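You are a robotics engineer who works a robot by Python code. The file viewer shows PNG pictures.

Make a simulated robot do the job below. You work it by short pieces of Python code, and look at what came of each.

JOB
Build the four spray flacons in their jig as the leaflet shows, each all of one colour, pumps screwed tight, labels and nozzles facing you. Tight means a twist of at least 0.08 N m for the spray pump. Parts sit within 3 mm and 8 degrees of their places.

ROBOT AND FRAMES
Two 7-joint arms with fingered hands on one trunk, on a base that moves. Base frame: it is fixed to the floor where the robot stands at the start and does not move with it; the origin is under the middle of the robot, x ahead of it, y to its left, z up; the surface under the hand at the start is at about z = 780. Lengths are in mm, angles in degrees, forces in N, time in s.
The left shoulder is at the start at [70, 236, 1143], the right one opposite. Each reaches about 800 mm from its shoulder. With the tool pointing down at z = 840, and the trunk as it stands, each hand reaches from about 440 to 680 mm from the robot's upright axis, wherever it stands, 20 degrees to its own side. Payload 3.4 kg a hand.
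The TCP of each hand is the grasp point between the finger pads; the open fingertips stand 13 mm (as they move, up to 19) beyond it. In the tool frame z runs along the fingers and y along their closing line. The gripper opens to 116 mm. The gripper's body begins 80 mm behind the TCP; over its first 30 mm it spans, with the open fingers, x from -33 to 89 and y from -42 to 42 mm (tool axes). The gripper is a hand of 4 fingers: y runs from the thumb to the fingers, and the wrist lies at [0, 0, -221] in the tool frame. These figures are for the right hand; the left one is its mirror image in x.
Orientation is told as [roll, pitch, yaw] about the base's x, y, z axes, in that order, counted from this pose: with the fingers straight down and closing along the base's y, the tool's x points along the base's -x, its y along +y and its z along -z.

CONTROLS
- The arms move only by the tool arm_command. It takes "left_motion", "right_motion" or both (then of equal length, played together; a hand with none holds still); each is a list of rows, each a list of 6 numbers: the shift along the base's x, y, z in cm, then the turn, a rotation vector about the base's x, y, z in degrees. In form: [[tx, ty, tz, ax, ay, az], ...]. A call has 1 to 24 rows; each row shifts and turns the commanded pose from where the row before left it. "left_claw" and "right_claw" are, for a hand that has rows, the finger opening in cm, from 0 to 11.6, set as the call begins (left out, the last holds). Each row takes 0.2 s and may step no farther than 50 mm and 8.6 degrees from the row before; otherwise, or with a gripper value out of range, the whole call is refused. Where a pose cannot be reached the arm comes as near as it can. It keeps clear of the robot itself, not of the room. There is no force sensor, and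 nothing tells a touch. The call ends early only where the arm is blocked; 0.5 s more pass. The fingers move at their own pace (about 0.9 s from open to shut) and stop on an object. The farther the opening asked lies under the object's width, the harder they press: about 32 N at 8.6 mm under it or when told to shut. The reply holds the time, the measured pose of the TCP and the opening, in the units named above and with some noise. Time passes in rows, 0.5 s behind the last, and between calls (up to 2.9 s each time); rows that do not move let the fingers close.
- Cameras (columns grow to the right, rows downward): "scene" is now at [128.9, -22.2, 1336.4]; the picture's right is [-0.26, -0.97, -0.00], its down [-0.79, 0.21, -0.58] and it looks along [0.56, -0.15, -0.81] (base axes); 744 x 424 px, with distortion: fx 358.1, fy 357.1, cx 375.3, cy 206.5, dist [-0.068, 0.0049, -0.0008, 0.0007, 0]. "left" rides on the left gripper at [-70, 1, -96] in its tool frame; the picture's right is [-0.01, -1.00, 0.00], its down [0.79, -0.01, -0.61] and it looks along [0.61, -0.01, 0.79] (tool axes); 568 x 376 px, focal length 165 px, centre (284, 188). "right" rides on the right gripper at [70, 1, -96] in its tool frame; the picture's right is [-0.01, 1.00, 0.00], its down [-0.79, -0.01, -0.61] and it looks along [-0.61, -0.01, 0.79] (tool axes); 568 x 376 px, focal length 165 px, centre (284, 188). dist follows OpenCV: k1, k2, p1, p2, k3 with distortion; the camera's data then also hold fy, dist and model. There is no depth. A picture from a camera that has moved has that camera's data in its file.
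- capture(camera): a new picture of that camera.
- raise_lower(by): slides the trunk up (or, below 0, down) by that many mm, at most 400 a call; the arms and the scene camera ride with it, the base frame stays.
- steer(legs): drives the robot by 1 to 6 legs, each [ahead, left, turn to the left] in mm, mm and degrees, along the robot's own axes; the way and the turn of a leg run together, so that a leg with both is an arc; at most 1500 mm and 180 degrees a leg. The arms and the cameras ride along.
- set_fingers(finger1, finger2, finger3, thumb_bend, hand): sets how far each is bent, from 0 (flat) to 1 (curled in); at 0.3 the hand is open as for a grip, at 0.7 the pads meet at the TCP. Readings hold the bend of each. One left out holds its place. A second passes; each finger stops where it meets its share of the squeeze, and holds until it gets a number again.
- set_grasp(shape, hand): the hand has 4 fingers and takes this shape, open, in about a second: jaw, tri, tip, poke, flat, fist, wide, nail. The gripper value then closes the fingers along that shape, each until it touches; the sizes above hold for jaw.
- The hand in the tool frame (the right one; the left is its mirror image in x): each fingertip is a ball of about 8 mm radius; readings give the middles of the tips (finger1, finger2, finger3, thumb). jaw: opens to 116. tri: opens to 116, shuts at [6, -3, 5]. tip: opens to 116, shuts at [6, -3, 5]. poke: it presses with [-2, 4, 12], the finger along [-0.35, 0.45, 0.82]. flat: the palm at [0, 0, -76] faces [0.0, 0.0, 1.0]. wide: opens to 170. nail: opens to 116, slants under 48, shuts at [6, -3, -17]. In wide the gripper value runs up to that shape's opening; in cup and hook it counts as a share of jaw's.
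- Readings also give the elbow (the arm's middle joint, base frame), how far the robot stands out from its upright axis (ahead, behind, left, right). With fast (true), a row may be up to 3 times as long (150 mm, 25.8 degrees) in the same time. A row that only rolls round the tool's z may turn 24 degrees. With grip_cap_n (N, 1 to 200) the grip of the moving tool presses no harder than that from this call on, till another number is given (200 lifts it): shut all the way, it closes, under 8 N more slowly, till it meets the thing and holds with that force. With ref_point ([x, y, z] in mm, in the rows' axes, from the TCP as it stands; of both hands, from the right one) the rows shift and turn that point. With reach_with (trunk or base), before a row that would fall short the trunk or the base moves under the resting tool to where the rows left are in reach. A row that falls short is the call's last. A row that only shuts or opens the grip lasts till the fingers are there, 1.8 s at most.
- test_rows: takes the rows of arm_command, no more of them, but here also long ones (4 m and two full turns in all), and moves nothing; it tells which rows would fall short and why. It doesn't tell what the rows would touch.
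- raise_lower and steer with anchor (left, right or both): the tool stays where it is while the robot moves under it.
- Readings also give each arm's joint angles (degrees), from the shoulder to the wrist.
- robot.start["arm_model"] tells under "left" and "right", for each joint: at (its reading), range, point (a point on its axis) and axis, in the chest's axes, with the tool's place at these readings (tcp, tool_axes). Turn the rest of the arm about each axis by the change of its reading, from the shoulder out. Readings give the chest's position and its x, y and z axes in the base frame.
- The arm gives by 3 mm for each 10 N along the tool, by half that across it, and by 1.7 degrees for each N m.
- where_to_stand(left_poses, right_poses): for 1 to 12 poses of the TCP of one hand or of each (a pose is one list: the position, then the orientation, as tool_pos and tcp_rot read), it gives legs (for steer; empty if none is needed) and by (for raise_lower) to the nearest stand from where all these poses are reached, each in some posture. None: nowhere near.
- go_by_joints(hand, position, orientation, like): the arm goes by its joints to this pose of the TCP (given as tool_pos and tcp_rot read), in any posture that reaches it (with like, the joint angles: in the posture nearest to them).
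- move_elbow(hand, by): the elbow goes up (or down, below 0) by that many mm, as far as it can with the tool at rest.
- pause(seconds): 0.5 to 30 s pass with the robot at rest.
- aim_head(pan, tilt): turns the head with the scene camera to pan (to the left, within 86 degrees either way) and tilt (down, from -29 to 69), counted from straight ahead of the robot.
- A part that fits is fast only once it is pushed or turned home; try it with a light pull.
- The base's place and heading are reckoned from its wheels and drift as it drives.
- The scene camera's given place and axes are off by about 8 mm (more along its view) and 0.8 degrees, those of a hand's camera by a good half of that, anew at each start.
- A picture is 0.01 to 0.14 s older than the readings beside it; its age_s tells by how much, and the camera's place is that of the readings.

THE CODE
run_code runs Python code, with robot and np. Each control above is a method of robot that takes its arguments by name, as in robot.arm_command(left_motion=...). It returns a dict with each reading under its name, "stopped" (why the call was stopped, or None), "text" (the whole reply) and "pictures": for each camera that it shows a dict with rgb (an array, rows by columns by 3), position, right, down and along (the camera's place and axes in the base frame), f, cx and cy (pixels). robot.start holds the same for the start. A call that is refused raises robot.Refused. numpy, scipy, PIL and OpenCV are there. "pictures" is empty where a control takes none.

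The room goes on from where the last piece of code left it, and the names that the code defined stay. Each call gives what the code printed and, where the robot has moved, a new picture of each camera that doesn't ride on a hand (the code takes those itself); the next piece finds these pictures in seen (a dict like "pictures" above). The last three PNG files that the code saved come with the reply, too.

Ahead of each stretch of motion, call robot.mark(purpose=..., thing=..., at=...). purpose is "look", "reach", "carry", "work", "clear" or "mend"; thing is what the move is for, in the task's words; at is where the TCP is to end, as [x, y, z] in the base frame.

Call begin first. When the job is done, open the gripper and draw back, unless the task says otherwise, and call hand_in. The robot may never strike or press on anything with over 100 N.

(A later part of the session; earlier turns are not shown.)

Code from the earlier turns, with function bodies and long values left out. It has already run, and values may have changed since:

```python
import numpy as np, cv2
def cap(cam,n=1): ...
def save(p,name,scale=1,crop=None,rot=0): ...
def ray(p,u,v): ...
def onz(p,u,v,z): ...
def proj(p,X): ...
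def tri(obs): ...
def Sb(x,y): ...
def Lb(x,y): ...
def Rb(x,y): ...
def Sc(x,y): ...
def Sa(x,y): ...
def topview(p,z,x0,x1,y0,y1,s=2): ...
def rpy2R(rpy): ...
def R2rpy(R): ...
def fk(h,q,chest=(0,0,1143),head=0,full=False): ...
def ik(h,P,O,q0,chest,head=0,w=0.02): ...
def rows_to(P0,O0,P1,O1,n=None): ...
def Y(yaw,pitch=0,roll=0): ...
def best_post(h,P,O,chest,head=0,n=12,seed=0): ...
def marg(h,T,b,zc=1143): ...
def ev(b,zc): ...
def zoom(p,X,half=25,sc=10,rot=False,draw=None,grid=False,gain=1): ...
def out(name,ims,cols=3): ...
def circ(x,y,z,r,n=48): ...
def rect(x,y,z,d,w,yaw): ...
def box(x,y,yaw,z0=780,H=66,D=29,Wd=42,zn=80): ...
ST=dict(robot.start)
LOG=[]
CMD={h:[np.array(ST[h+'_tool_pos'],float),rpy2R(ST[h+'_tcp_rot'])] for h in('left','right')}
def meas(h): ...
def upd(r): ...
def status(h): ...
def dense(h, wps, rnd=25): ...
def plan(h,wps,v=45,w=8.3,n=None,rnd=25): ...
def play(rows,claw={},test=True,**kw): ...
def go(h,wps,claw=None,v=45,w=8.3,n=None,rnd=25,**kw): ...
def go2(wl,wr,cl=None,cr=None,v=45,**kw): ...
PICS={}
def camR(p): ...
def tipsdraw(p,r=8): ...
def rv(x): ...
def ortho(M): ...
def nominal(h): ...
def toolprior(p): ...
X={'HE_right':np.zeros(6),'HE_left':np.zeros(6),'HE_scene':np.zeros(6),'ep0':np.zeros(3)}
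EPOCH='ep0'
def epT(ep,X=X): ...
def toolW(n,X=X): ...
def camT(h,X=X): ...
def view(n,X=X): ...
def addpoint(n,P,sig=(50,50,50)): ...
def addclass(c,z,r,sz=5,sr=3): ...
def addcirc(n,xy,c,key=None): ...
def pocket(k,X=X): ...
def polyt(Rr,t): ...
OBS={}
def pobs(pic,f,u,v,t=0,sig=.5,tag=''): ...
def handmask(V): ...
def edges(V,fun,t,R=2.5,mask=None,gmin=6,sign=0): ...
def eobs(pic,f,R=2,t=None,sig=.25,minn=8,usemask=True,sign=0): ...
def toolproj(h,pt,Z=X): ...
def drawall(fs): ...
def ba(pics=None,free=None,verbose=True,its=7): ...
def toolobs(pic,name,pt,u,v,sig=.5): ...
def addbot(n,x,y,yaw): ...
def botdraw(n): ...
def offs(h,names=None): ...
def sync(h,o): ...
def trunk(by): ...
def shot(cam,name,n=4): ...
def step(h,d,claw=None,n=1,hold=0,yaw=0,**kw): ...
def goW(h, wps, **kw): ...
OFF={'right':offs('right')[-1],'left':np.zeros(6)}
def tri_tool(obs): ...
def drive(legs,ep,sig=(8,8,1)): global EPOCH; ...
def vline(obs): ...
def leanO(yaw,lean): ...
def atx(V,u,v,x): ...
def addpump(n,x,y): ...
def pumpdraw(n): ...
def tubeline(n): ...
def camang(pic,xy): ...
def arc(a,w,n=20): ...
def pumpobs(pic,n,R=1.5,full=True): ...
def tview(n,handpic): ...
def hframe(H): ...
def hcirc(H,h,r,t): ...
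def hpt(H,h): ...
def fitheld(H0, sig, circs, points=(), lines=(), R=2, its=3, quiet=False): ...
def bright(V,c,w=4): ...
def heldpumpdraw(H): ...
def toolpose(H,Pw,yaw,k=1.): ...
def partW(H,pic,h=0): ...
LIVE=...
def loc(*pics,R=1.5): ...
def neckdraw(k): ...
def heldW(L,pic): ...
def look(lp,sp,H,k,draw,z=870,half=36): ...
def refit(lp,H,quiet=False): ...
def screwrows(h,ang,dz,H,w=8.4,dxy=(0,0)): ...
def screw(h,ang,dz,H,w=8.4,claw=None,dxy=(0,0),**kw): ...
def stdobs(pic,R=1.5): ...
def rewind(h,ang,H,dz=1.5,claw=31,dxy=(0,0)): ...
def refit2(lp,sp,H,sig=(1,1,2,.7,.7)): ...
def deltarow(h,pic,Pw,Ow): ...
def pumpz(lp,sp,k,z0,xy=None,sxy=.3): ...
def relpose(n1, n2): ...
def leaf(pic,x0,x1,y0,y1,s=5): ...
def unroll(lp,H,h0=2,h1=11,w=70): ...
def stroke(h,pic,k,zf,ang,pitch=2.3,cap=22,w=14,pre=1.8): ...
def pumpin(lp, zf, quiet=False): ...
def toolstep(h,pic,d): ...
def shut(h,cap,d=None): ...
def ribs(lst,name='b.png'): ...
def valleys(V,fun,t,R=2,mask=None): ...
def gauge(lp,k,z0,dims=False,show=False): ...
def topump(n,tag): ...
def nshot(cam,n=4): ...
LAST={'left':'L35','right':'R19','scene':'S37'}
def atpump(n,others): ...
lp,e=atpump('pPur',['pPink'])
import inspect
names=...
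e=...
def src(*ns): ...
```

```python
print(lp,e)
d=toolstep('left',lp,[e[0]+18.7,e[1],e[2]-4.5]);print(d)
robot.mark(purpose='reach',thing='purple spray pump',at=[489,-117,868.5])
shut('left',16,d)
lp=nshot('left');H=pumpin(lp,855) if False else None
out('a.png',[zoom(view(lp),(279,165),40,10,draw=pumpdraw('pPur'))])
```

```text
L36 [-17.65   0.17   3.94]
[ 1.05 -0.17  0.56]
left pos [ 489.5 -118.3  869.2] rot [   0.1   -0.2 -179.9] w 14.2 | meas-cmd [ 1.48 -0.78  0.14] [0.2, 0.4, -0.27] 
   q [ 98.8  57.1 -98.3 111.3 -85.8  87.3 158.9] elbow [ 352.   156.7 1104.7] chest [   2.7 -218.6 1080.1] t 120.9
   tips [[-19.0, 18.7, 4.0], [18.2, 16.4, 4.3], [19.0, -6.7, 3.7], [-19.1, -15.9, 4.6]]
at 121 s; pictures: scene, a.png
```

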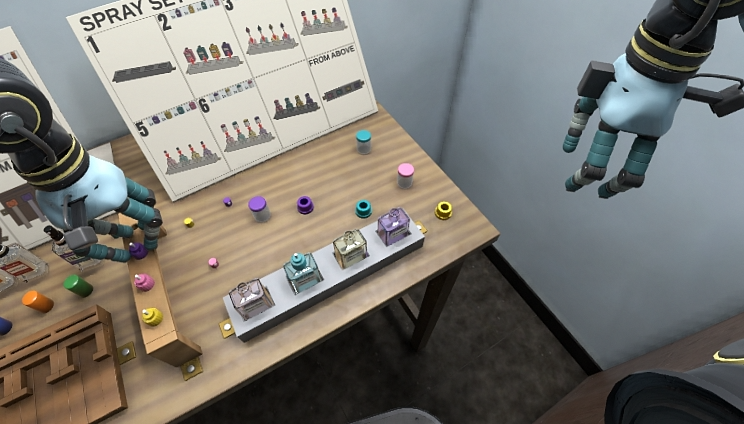

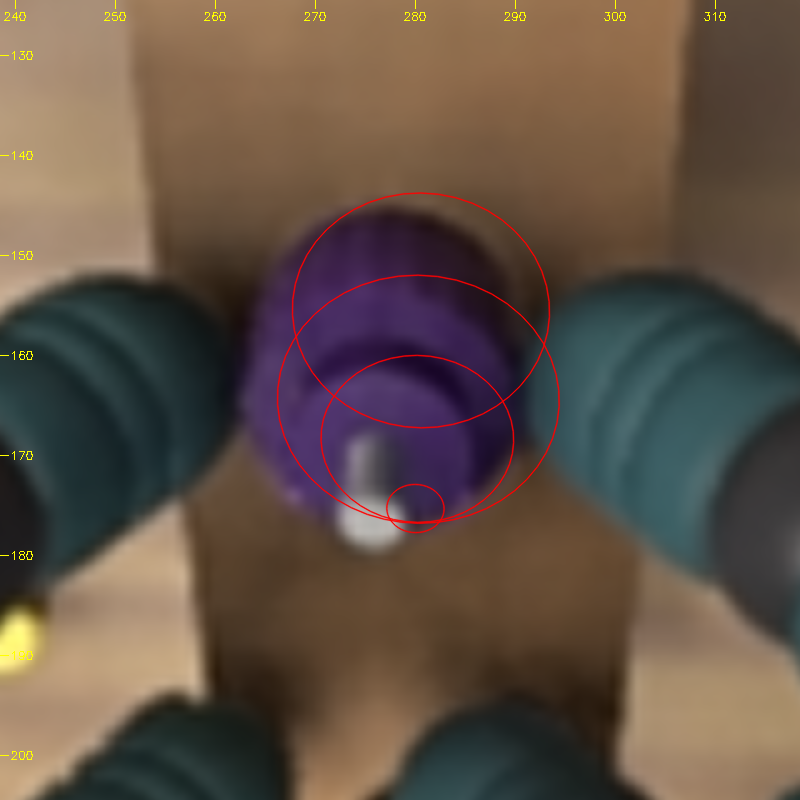

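```python
loc(lp);H=pumpin(lp,855)
robot.mark(purpose='carry',thing='purple spray pump',at=[489,-117,939])
P=CMD['left'][0]
go('left',[(P+[0,0,70],None)],v=20)
lp=nshot('left');loc(lp);H=refit(lp,H)
sp=nshot('scene');loc(sp)
out('a.png',[zoom(view(lp),(279,160),36,12,draw=heldW(heldpumpdraw(H),lp),gain=1.2),zoom(view(sp),partW(H,lp,-15),36,12,draw=heldW(heldpumpdraw(H),lp),gain=1.2)])
print(offs('left',[lp]))
```

```text
L37 d [-0.56  0.34 -0.05  0.01  0.01 -0.04] med 0.18 ['capPur', 'colPurH', 'actPink']
L37 pump at pinch height [-18.09   1.44   5.02] tilt [0.37 1.25] rib 9.1 (4.2) tips [[-19.0, 18.7, 4.0], [-19.1, -15.9, 4.6]] yaw 179.9 z 869.0
left pos [ 489.4 -117.6  938.4] rot [   0.1   -0.2 -179.9] w 6.8 | meas-cmd [ 1.38 -0.08 -0.66] [0.2, 0.4, -0.27] 
   q [104.7  56.2 -92.8 109.2 -79.1  96.  158.5] elbow [ 350.7  153.9 1124.9] chest [   2.8 -218.6 1080.1] t 122.5
L38 d [-0.24  0.63  0.    0.07 -0.    0.03] med 0.11 ['jigtop', 'capPur', 'colPurH', 'colTealH', 'actPink']
held [-18.     1.29  13.46   2.6    0.85] +- [0.36 0.18 0.91 0.96 0.66] med 0.61
S38 d [ 0.08 -0.21  0.15 -0.01 -0.02  0.  ] med 0.11 ['jigtop', 'capPur', 'capTeal', 'capPink', 'colPurH', 'colTealH', 'colYelH', 'actPink', 'actYel', 'actPur']
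[[ 0.44 -0.27 -0.13  0.21  0.44 -0.24]]
at 123 s; pictures: scene, a.png
```

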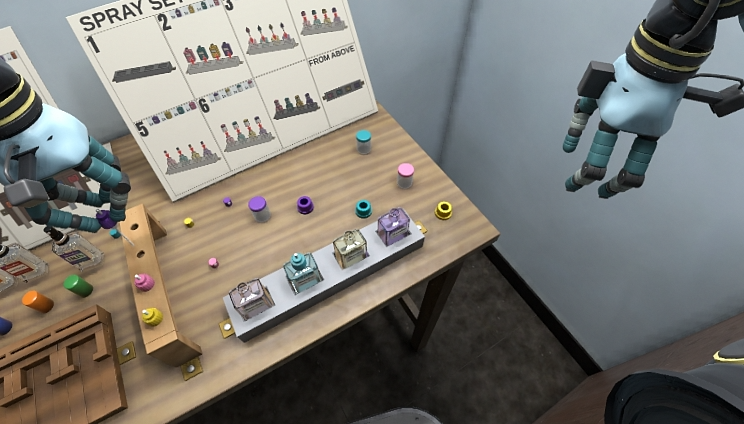

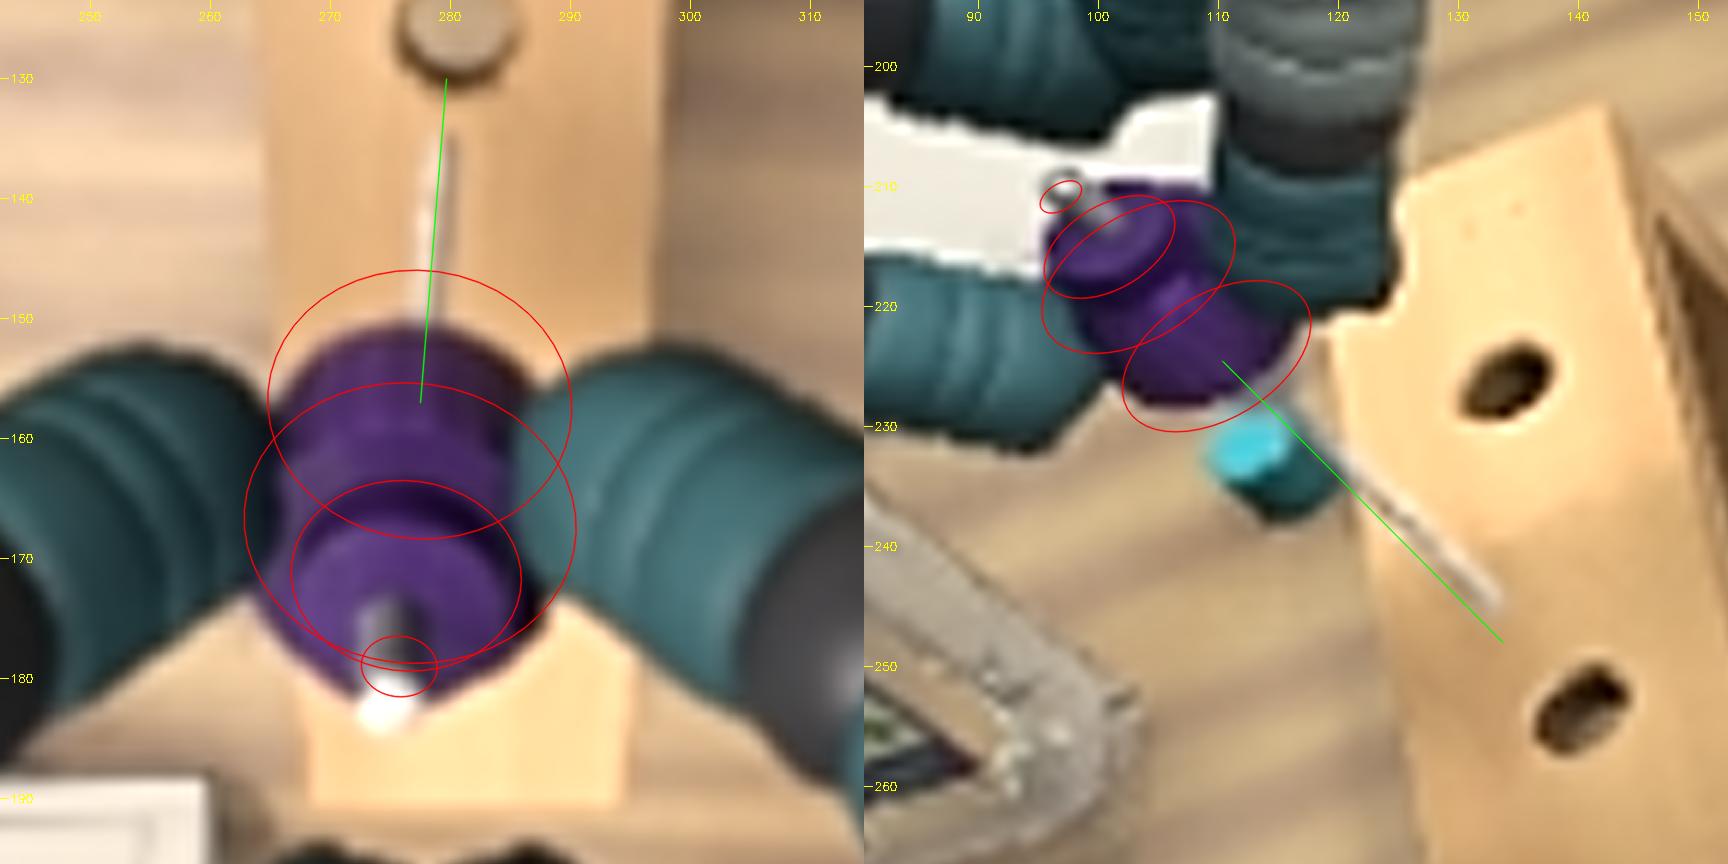

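```python
print(PICS[lp]['tips'],ST['left_bend'])
VL=tview(lp,lp);VS=tview(sp,lp)
u,v=bright(VL,(275,182),3);print(u,v)
H=fitheld(np.array([-16.5,1.5,12,1,0.5]),np.array([3,3,3,3,3]),[(VL,0,9.1,arc(np.pi,50)),(VL,17.7,6.1,arc(np.pi,100))],[(VL,25.4,u,v,.4),(VS,-53,133.3,244.7,.7)],lines=[(VL,-10,-53,279.3,136,.4)])
out('a.png',[zoom(view(lp),(279,160),36,12,draw=heldW(heldpumpdraw(H),lp),gain=1.2),zoom(view(sp),partW(H,lp,-15),36,12,draw=heldW(heldpumpdraw(H),lp),gain=1.2)])
save(PICS[lp],'b.png',2)
```

```text
[[-19.1  15.2   4.3]
 [ 19.4   6.    5. ]
 [ 18.4  -3.4   5. ]
 [-19.4 -12.5   3.3]] [0.65, 0.71, 0.72, 0.66]
274.51525423728816 182.07796610169493
held [-14.49   1.69  13.67   0.02   0.93] +- [0.49 0.12 1.07 0.6  0.32] med 0.18
at 123 s; pictures: a.png, b.png
```

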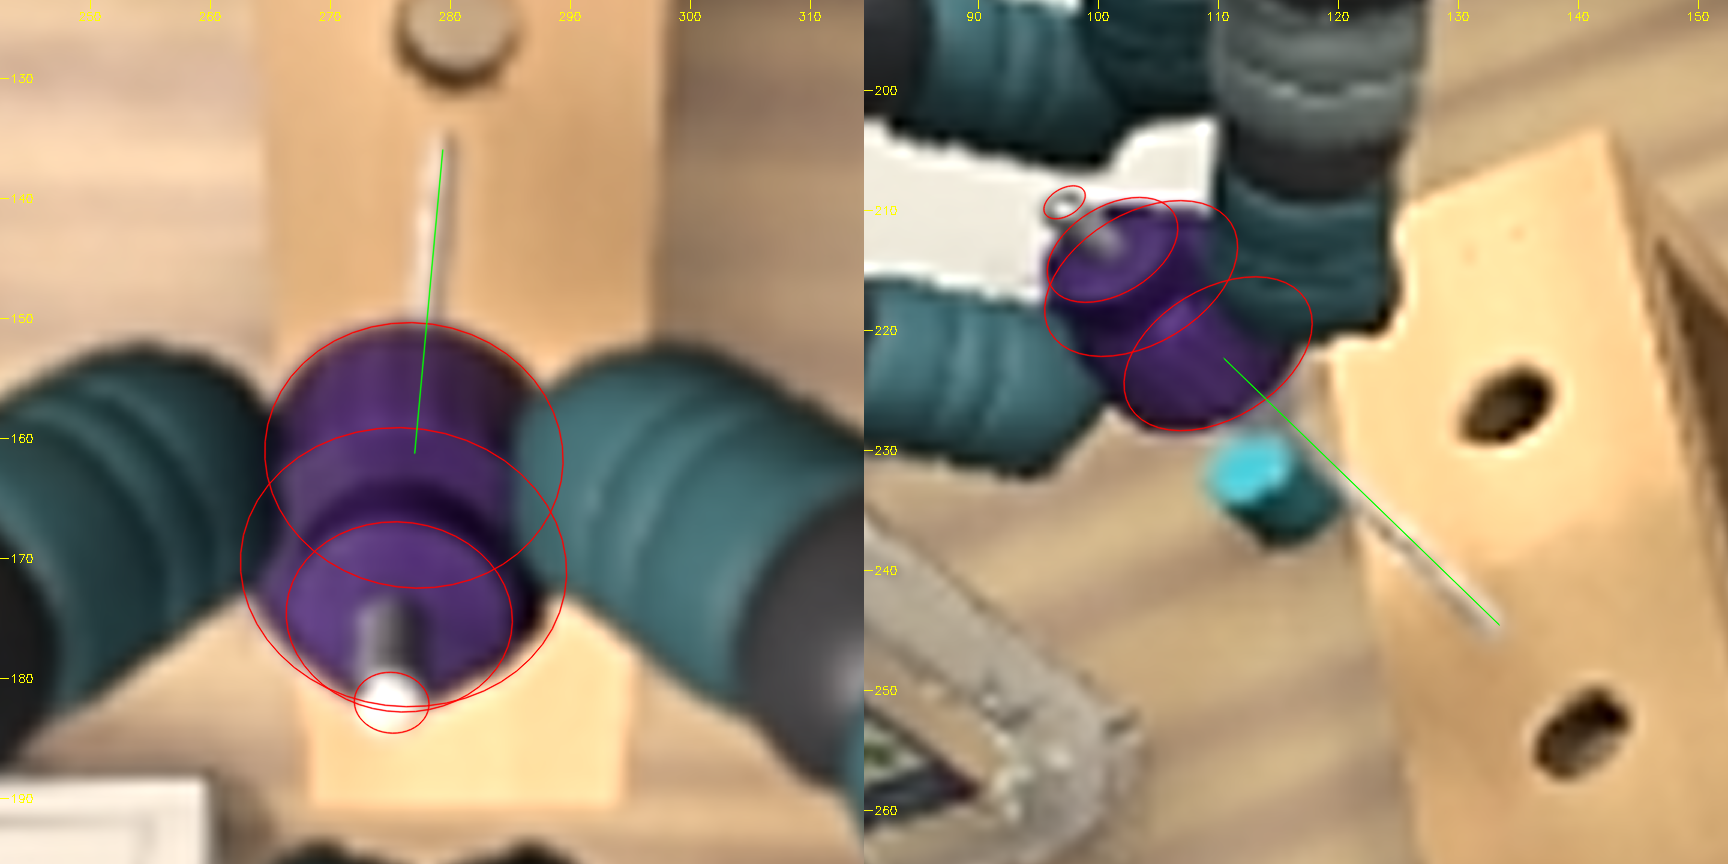

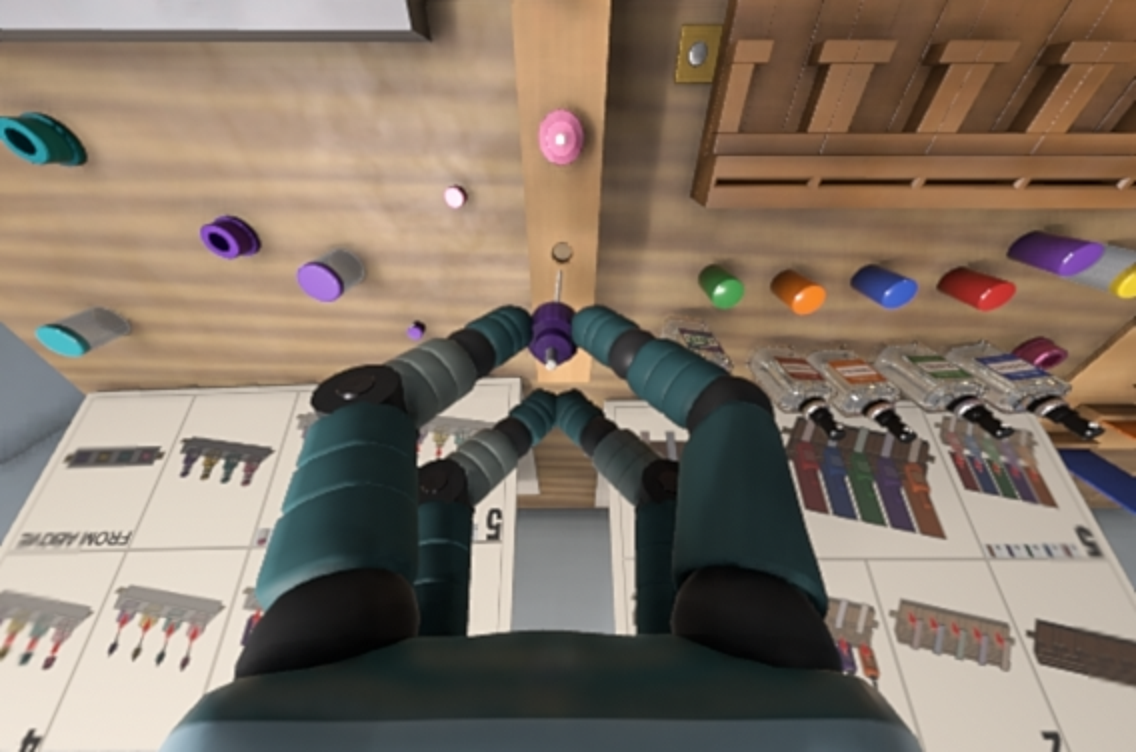

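```python
for n,p in PICS.items():
    if p['cam']=='left' and int(n[1:])>=18: print(n,p['tips'][[0,3]].round(1).tolist(),p['tips'][[1,2]].round(1).tolist(),p['tool'][0].round(1),p.get('age_s'))
l2=nshot('left');print(PICS[l2]['tips'])
out('a.png',[zoom(view(lp),(279,160),36,12),zoom(view(l2),(279,160),36,12)])
```

```text
L18 [[-19.6, 14.8, 3.7], [-19.4, -14.0, 2.3]] [[19.2, 4.2, 4.4], [19.2, -5.8, 3.8]] [ 368.4 -306.2  889.9] 0.07
L19 [[-19.6, 14.8, 3.7], [-19.4, -14.0, 2.3]] [[19.2, 4.2, 4.4], [19.2, -5.8, 3.8]] [ 366.4 -305.6  872.4] 0.089
L20 [[-19.6, 14.8, 3.7], [-19.4, -14.0, 2.3]] [[19.2, 4.2, 4.4], [19.2, -5.8, 3.8]] [ 337.2 -305.5  871.1] 0.064
L21 [[-19.6, 14.8, 3.7], [-19.4, -14.0, 2.3]] [[19.2, 4.2, 4.4], [19.2, -5.8, 3.8]] [ 370.3 -294.4  869.7] 0.09
L22 [[-19.0, 23.4, 4.9], [-18.4, -22.9, 5.2]] [[18.6, 23.1, 4.9], [19.5, -23.5, 4.9]] [ 367.5 -305.   870.5] 0.083
L23 [[-18.6, 14.1, 3.3], [-18.5, -12.8, 3.0]] [[19.7, 3.4, 2.7], [18.7, -6.5, 2.3]] [ 370.7 -294.2  869. ] 0.083
L24 [[-18.5, 23.8, 4.7], [-19.1, -24.1, 5.2]] [[19.5, 22.5, 4.7], [18.6, -22.8, 4.1]] [ 370.6 -294.6  868.7] 0.07
L25 [[-18.5, 23.8, 4.7], [-19.1, -24.1, 5.2]] [[19.5, 22.5, 4.7], [18.6, -22.8, 4.1]] [ 368.6 -304.6  869.1] 0.096
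L26 [[-19.1, 2.6, 0.0], [-20.5, -4.9, 2.4]] [[19.3, 6.4, 3.9], [19.6, -5.7, 4.1]] [ 364.5 -294.7  866.7] 0.079
L27 [[-18.5, 24.3, 5.4], [-18.1, -23.8, 5.4]] [[18.8, 24.2, 4.7], [19.8, -23.3, 5.9]] [ 369.5 -294.9  866.2] 0.081
L28 [[-18.5, 24.3, 5.4], [-18.1, -23.8, 5.4]] [[18.8, 24.2, 4.7], [18.7, -24.5, 5.1]] [ 368.1 -305.6  868.4] 0.09
L29 [[-18.1, 16.4, 4.5], [-18.9, -16.3, 4.9]] [[19.1, 8.7, 4.6], [19.0, -7.5, 4.8]] [ 367.9 -306.   867.4] 0.093
L30 [[-19.4, 8.8, 2.4], [-19.2, -9.7, 3.3]] [[18.8, 5.0, 4.2], [19.3, -4.9, 5.0]] [ 348.2 -311.2  864.8] 0.083
L31 [[-19.5, 23.7, 4.1], [-18.6, -23.3, 4.6]] [[18.8, 22.7, 4.2], [18.8, -23.1, 4.2]] [ 346.6 -314.9  866.5] 0.087
L32 [[-19.1, 16.0, 4.2], [-19.3, -13.3, 3.9]] [[19.3, 7.1, 3.7], [18.9, -4.4, 4.2]] [ 346.7 -314.8  866.7] 0.073
L33 [[-19.0, 14.2, 3.9], [-19.7, -12.4, 2.1]] [[18.7, 5.1, 3.4], [18.9, -3.6, 3.8]] [ 343.8 -314.7  864.8] 0.075
L34 [[-19.0, 14.2, 3.9], [-19.0, -12.8, 3.3]] [[18.7, 5.1, 3.4], [18.9, -3.6, 3.8]] [ 342.8 -312.6  865.3] 0.08
L35 [[-19.5, 25.1, 4.5], [-19.4, -24.2, 4.5]] [[18.4, 22.6, 4.4], [18.7, -24.3, 4.1]] [ 342.7 -312.4  865. ] 0.066
L36 [[-19.5, 25.1, 4.5], [-19.4, -24.6, 5.0]] [[19.4, 24.7, 3.8], [19.2, -25.0, 4.4]] [ 488.6 -117.4  867.7] 0.091
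L37 [[-19.0, 18.7, 4.0], [-19.1, -15.9, 4.6]] [[18.2, 16.4, 4.3], [19.0, -6.7, 3.7]] [ 489.5 -118.3  869.2] 0.086
L38 [[-19.1, 15.2, 4.3], [-19.4, -12.5, 3.3]] [[19.4, 6.0, 5.0], [18.4, -3.4, 5.0]] [ 489.4 -117.6  938.4] 0.09
[[-19.1  15.2   4.3]
 [ 19.4   6.    5. ]
 [ 18.4  -3.4   5. ]
 [-19.4 -12.5   3.3]]
at 123 s; pictures: a.png
```

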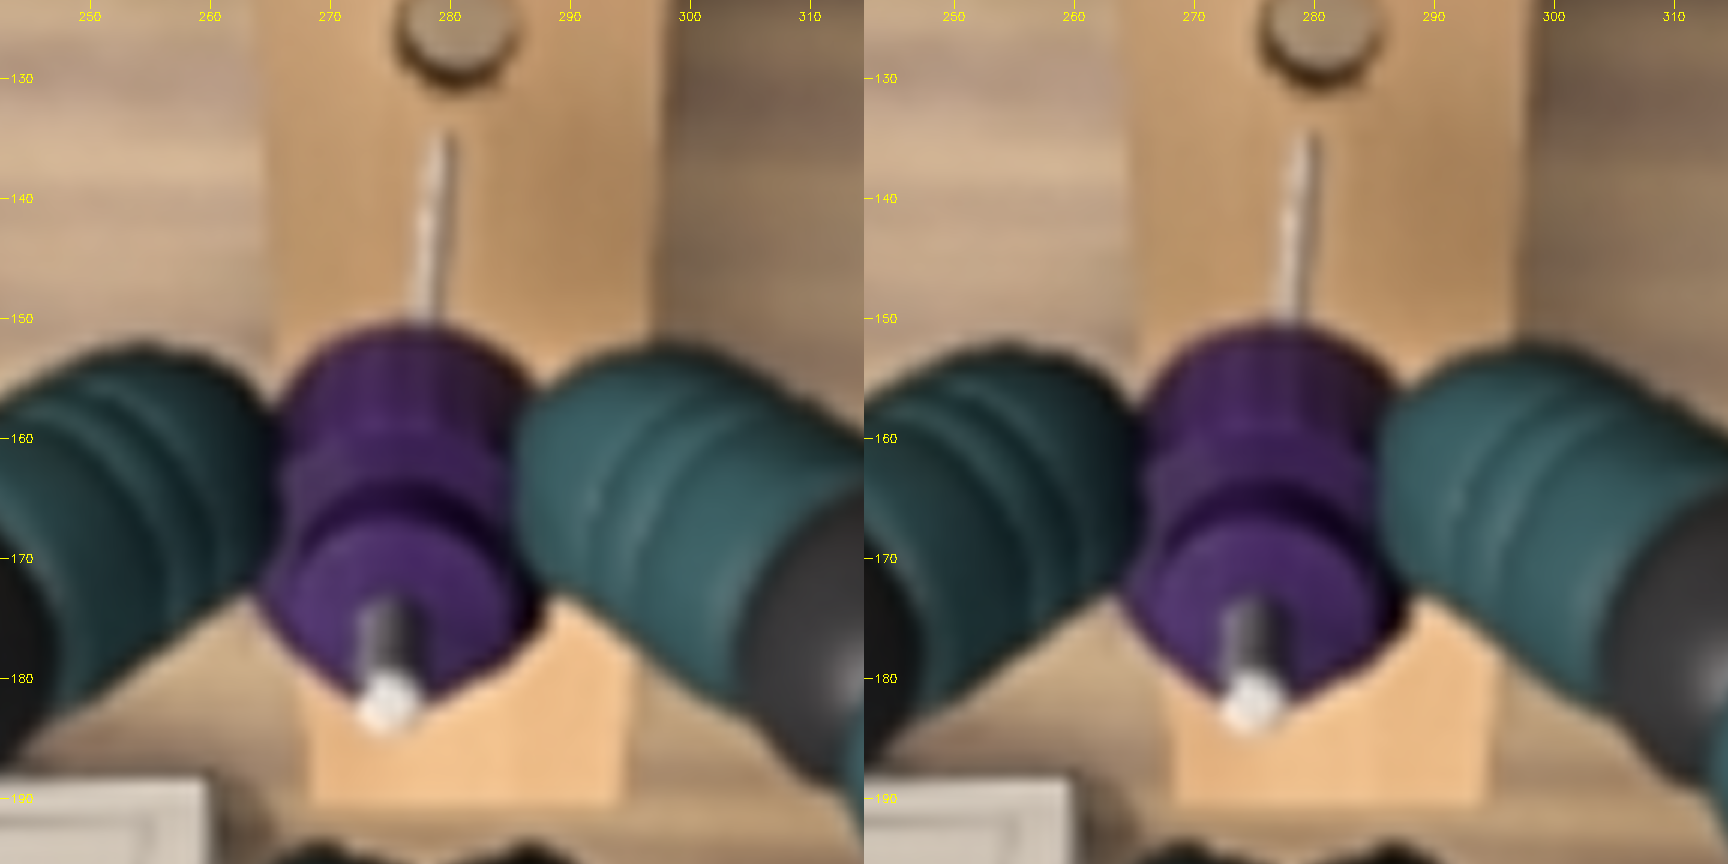

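```python
out('a.png',[zoom(view(n),(279,165),30,8) for n in ['L15','L16','L17','L18','L37','L38']],3)
for n in ['L15','L16','L17']: print(n,PICS[n]['tips'].round(1).tolist(),PICS[n]['tool'][0])
a=PICS[lp]['rgb'][145:190,255:300].mean(2);b=PICS[l2]['rgb'][145:190,255:300].mean(2)
print(cv2.phaseCorrelate(a/a.mean(),b/b.mean()))
print(bright(view(lp),(275,182),3),bright(view(l2),(275,182),3))
```

```text
L15 [[-19.6, 14.8, 3.7], [19.2, 4.2, 4.4], [19.2, -5.8, 3.8], [-19.3, -14.7, 3.1]] [ 539.3 -116.5  868.5]
L16 [[-19.6, 14.8, 3.7], [19.2, 4.2, 4.4], [19.2, -5.8, 3.8], [-19.4, -14.0, 2.3]] [ 539.7 -117.   938.4]
L17 [[-19.6, 14.8, 3.7], [19.2, 4.2, 4.4], [19.2, -5.8, 3.8], [-19.4, -14.0, 2.3]] [ 366.9 -305.3  933.8]
((0.4931953722159683, 0.47775421478301894), 1.0034748783043341)
(np.float64(274.51525423728816), np.float64(182.07796610169493)) (np.float64(274.50240384615387), np.float64(182.0703125))
at 123 s; pictures: a.png
```

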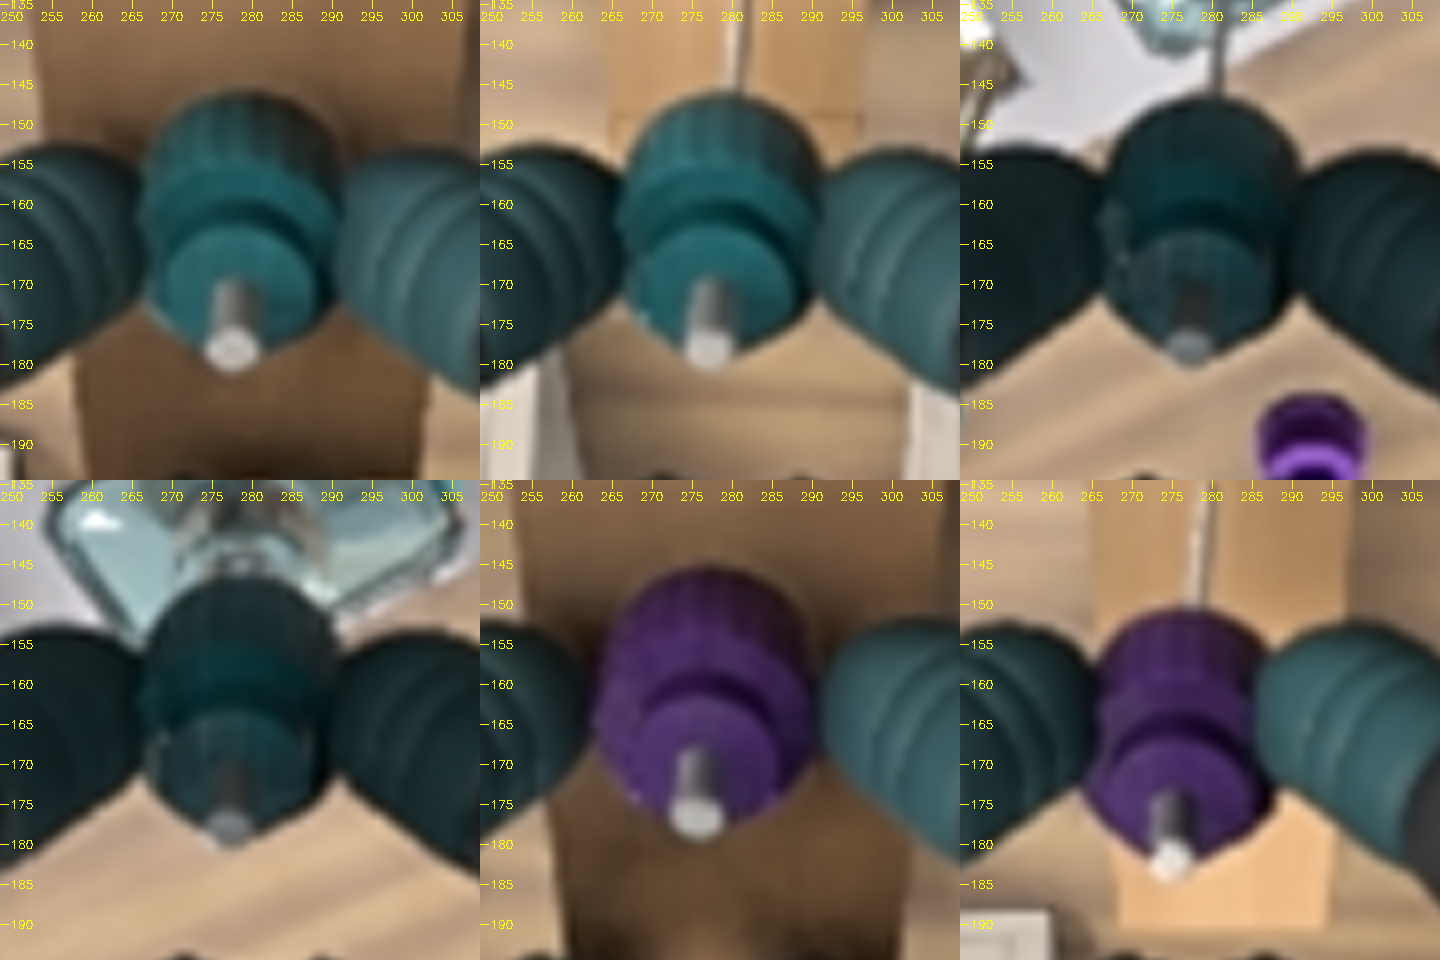

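```python
def qfor(h,Pw,Ow,q0=None):
    t,R=epT(EPOCH);q0=np.array(ST[h+'_joint angles']) if q0 is None else np.array(q0,float)
    return ik(h,R.T@(np.array(Pw)-t),R.T@Ow,q0,np.array(ST['chest position']),ST['robot x, y, heading'][2])
for k in(1,3,0,2):
    for yaw in (152,140):
        P,O=toolpose(H,[*pocket(k)[:2],858],yaw);print(k,yaw,qfor('left',P,O))
for n in ['L19','L21','L22']:
    print(n,R2rpy(toolW(n)[1]))
print([ (l['clock'],l['left_joint angles']) for l in LOG if 'left_joint angles' in l][-22:])
```

```text
1 152 (array([ 96.61,  22.44, -94.11, 110.07, -84.44,  85.62, 164.14]), np.float64(0.003446571584091765))
1 140 (array([ 96.29,  21.78, -93.81, 109.55, -84.44,  85.93, 152.31]), np.float64(0.003307869137350024))
3 152 (array([ 95.5 ,  -8.22, -93.92,  72.69, -82.95,  86.38, 157.46]), np.float64(0.013779473999136132))
3 140 (array([ 95.24,  -8.95, -93.66,  71.76, -83.05,  86.71, 145.29]), np.float64(0.015203588273712668))
0 152 (array([ 97.33,  37.89, -94.71, 123.35, -84.88,  85.87, 161.98]), np.float64(0.0024516209429742562))
0 140 (array([ 97.02,  37.2 , -94.4 , 122.96, -84.82,  86.12, 150.31]), np.float64(0.0016593050080590684))
2 152 (array([ 96.07,   7.54, -93.86,  93.69, -83.8 ,  85.77, 162.67]), np.float64(0.006509466417809519))
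2 140 (array([ 95.77,   6.89, -93.58,  93.02, -83.86,  86.1 , 150.68]), np.float64(0.00711899835473503))
L19 [  1.28   0.46 149.9 ]
L21 [   1.56    0.29 -172.7 ]
L22 [  1.1    0.07 151.98]
[(71.1, [96.8, 23.1, -94.2, 110.9, -84.9, 84.8, 162.4]), (74.6, [94.0, 20.0, -91.7, 113.0, -85.5, 88.9, 47.9]), (78.5, [91.4, 25.6, -89.5, 113.1, -89.3, 89.1, -160.3]), (82.1, [96.3, 22.7, -94.3, 110.5, -85.2, 85.1, 164.6]), (83.5, [96.5, 22.2, -94.4, 109.8, -85.0, 85.7, 164.4]), (89.0, [91.2, 24.4, -90.1, 111.9, -89.2, 90.0, -160.3]), (90.3, [91.2, 24.3, -90.2, 111.8, -89.3, 90.0, -160.1]), (94.1, [95.1, 22.2, -93.9, 110.1, -86.4, 86.2, 165.2]), (95.2, [95.4, 21.9, -93.6, 109.9, -86.1, 86.5, 165.1]), (100.6, [90.5, 24.1, -89.7, 111.9, -89.2, 90.4, -160.3]), (101.7, [90.6, 24.2, -89.6, 111.7, -89.4, 90.5, -160.2]), (105.4, [97.1, 21.6, -94.8, 109.6, -84.6, 85.8, 164.9]), (106.6, [96.9, 21.7, -95.0, 109.6, -84.8, 85.6, 164.6]), (109.1, [94.6, 19.5, -92.9, 111.3, -86.4, 87.4, 88.9]), (110.9, [94.6, 19.4, -92.8, 111.2, -86.4, 87.1, 89.1]), (113.1, [94.6, 19.4, -92.8, 111.2, -86.4, 87.2, 89.1]), (113.9, [94.4, 19.3, -92.8, 111.7, -86.7, 87.2, 83.9]), (114.5, [94.2, 19.4, -92.6, 112.1, -86.8, 87.4, 76.3]), (115.8, [94.2, 19.5, -92.7, 112.1, -86.8, 87.3, 76.2]), (119.2, [98.7, 57.3, -98.4, 111.7, -85.9, 87.2, 159.0]), (120.9, [98.8, 57.1, -98.3, 111.3, -85.8, 87.3, 158.9]), (122.5, [104.7, 56.2, -92.8, 109.2, -79.1, 96.0, 158.5])]
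at 123 s; pictures: none, as the robot has not moved
```

```python
k=3
OFF['left']=np.array([1.2,-.3,.2,0.1,.3,-.2])
P,O=toolpose(H,[*pocket(k)[:2],922],155)
robot.mark(purpose='carry',thing='purple spray pump',at=[float(x) for x in P])
goW('left',[([455,-280,945],None),(P,O)],v=36)
lp=nshot('left');sp=nshot('scene');loc(lp,sp);H2=refit(lp,H)
print(offs('left',[lp]),partW(H2,lp),partW(H2,lp,-53),pocket(k))
look(lp,sp,H2,k,heldpumpdraw,z=885,half=48)
```

```text
left pos [ 367.9 -446.3  935.4] rot [  0.8   0.  155.4] w 0.0 | meas-cmd [ 1.55 -0.99 -0.04] [0.22, 0.26, -0.02] 
   q [107.   -7.9 -94.8  72.1 -71.7  87.7 159.3] elbow [ 362.1 -138.6 1158.5] chest [   3.7 -218.9 1081.5] t 125.6
L40 d [ 0.38  0.42 -0.57 -0.02  0.02  0.04] med 0.21 ['jigtop', 'capPur', 'capTeal', 'colPurH', 'colYelH', 'actPink', 'actYel', 'actPur']
S39 d [ 0.13 -0.21  0.03 -0.02 -0.01  0.01] med 0.18 ['jigtop', 'capPur', 'capTeal', 'capPink', 'colPurH', 'colTealH', 'colYelH', 'actPink', 'actYel', 'actPur']
held [-13.88   1.69  13.47  -0.87   0.8 ] +- [0.43 0.22 0.89 0.88 0.72] med 0.91
[[ 1.87 -1.4   0.    0.26  0.29 -0.02]] [ 354.1  -442.    922.01] [ 354.81 -442.3   869.01] [ 352.89 -440.64  811.  ]
at 126 s; pictures: scene
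```

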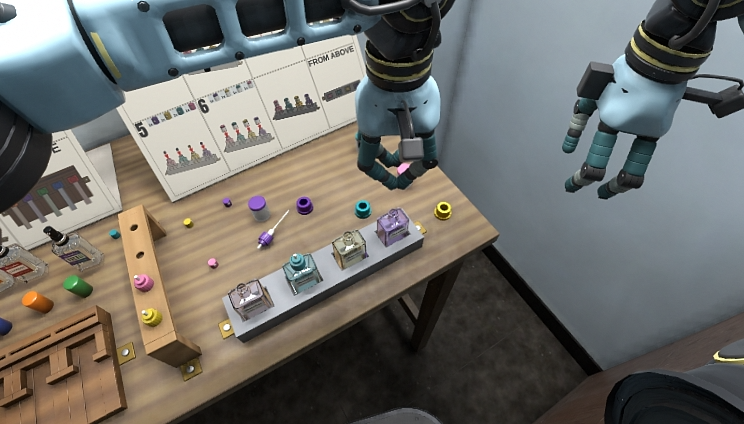

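```python
l2=nshot('left');s2=nshot('scene');loc(l2,s2)
save(PICS[l2],'b.png',3)
out('a.png',[zoom(view('S38'),(272,220),40,11,draw=drawall(['capPur','colPurH'])),zoom(view(s2),(272,220),40,11,draw=drawall(['capPur','colPurH']))])
print(ST['left_fingertips'])
```

```text
L41 d [ 0.37  0.39 -0.61 -0.01  0.02  0.03] med 0.21 ['jigtop', 'capPur', 'capTeal', 'colPurH', 'colYelH', 'actPink', 'actYel', 'actPur']
S40 d [ 0.1  -0.18  0.04 -0.02 -0.02  0.01] med 0.18 ['jigtop', 'capPur', 'capTeal', 'capPink', 'colPurH', 'colTealH', 'colYelH', 'actPink', 'actYel', 'actPur']
[[-19.1, 5.3, 4.0], [19.3, 4.2, 5.4], [18.4, -2.9, 5.4], [-17.6, -4.1, 2.8]]
at 126 s; pictures: b.png, a.png
```

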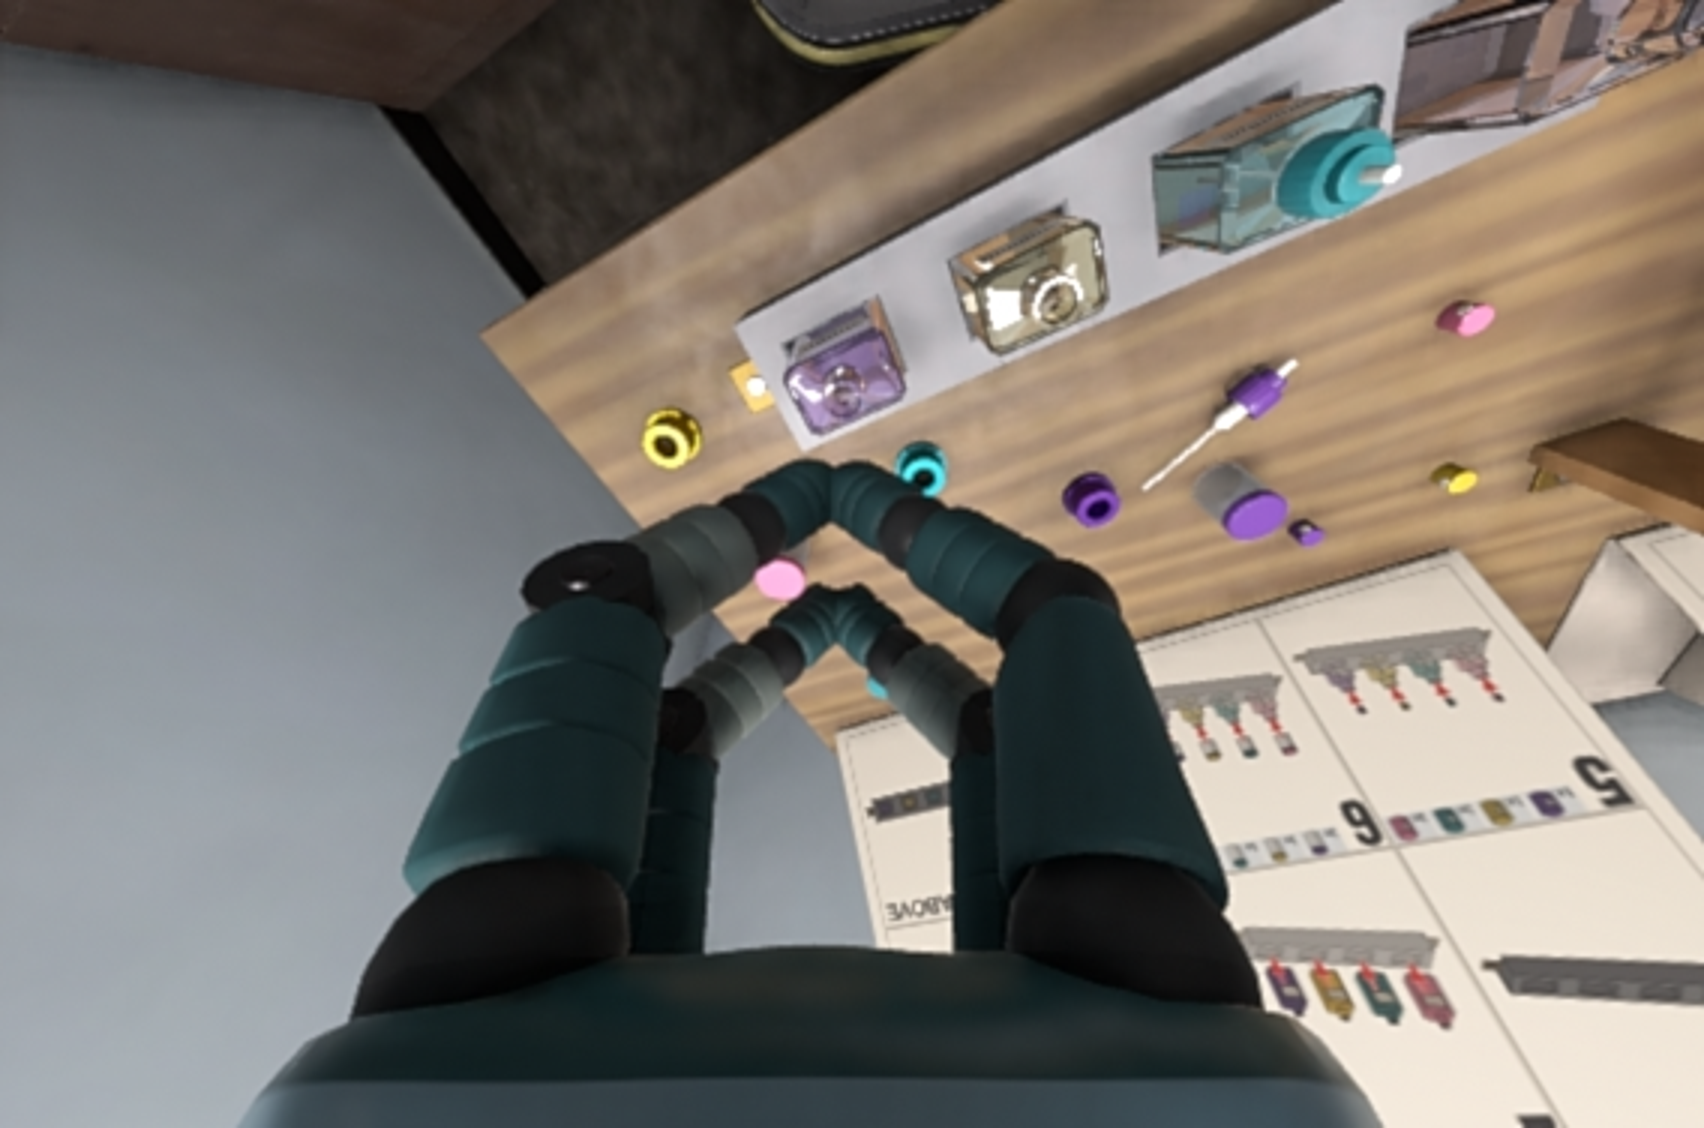

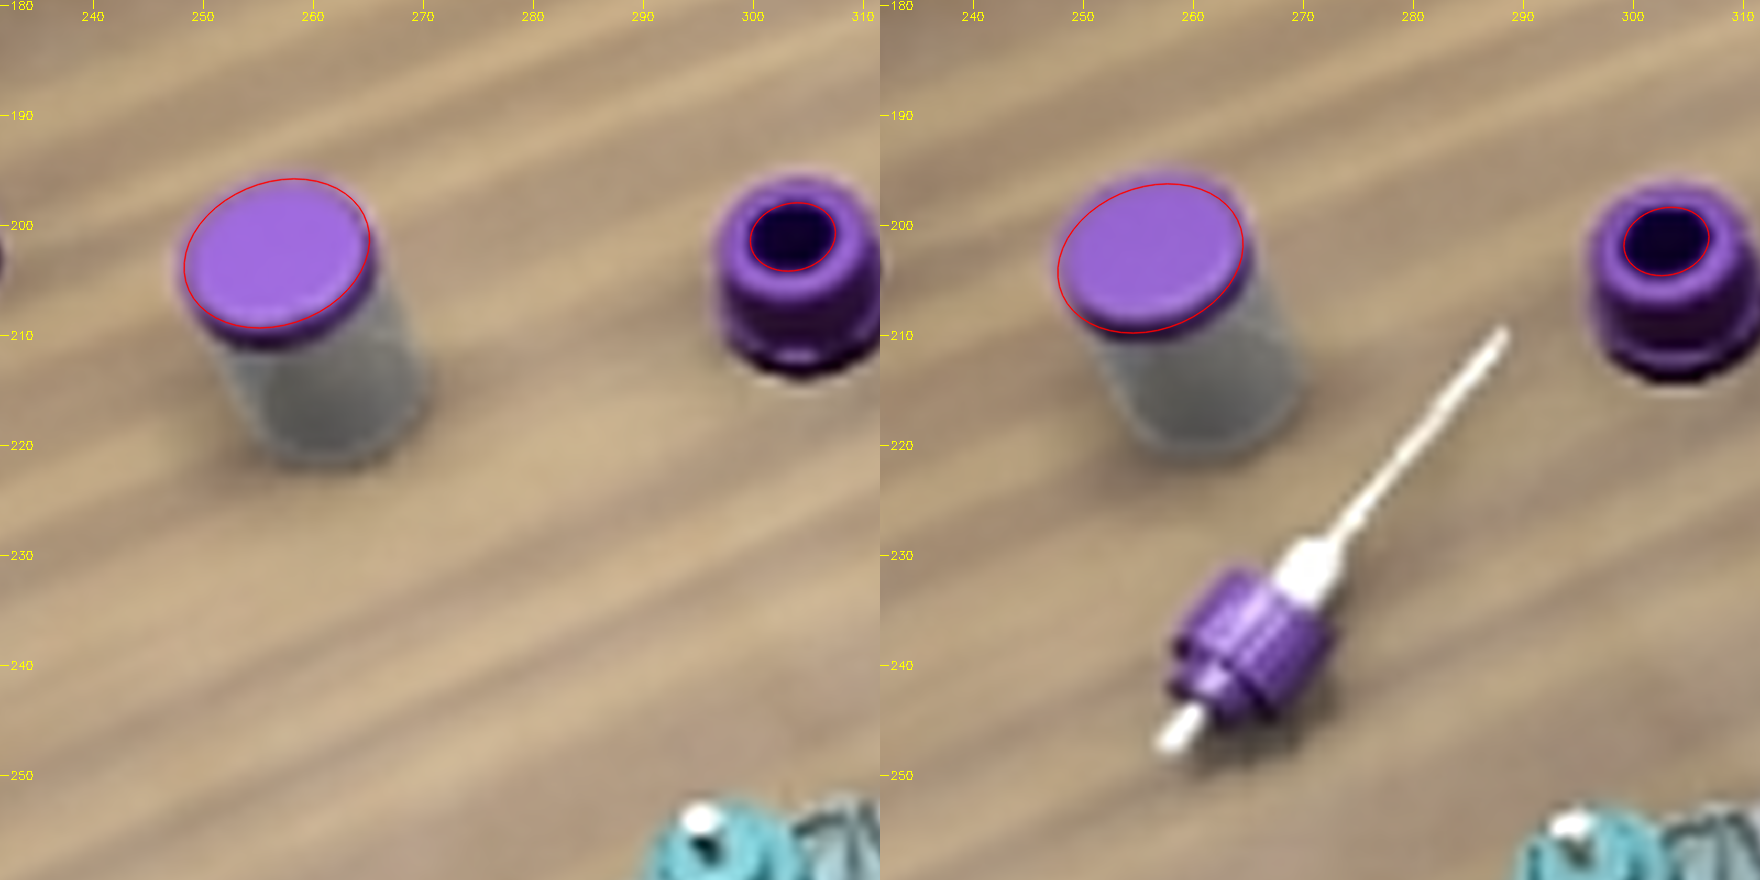

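```python
LIVE.remove('capPur')
for k_ in [k_ for k_ in OBS if k_[1]=='capPur' and k_[0] in (l2,s2)]: del OBS[k_]
loc(l2,s2)
out('a.png',[zoom(view(l2),(408,142),32,14),zoom(view(s2),(272,229),25,18)])
```

```text
L41 d [ 0.36  0.34 -0.58 -0.01  0.02  0.03] med 0.20 ['jigtop', 'capTeal', 'colPurH', 'colYelH', 'actPink', 'actYel', 'actPur']
S40 d [ 0.04 -0.16  0.09 -0.02 -0.02  0.01] med 0.12 ['jigtop', 'capTeal', 'capPink', 'colPurH', 'colTealH', 'colYelH', 'actPink', 'actYel', 'actPur']
at 126 s; pictures: a.png
```

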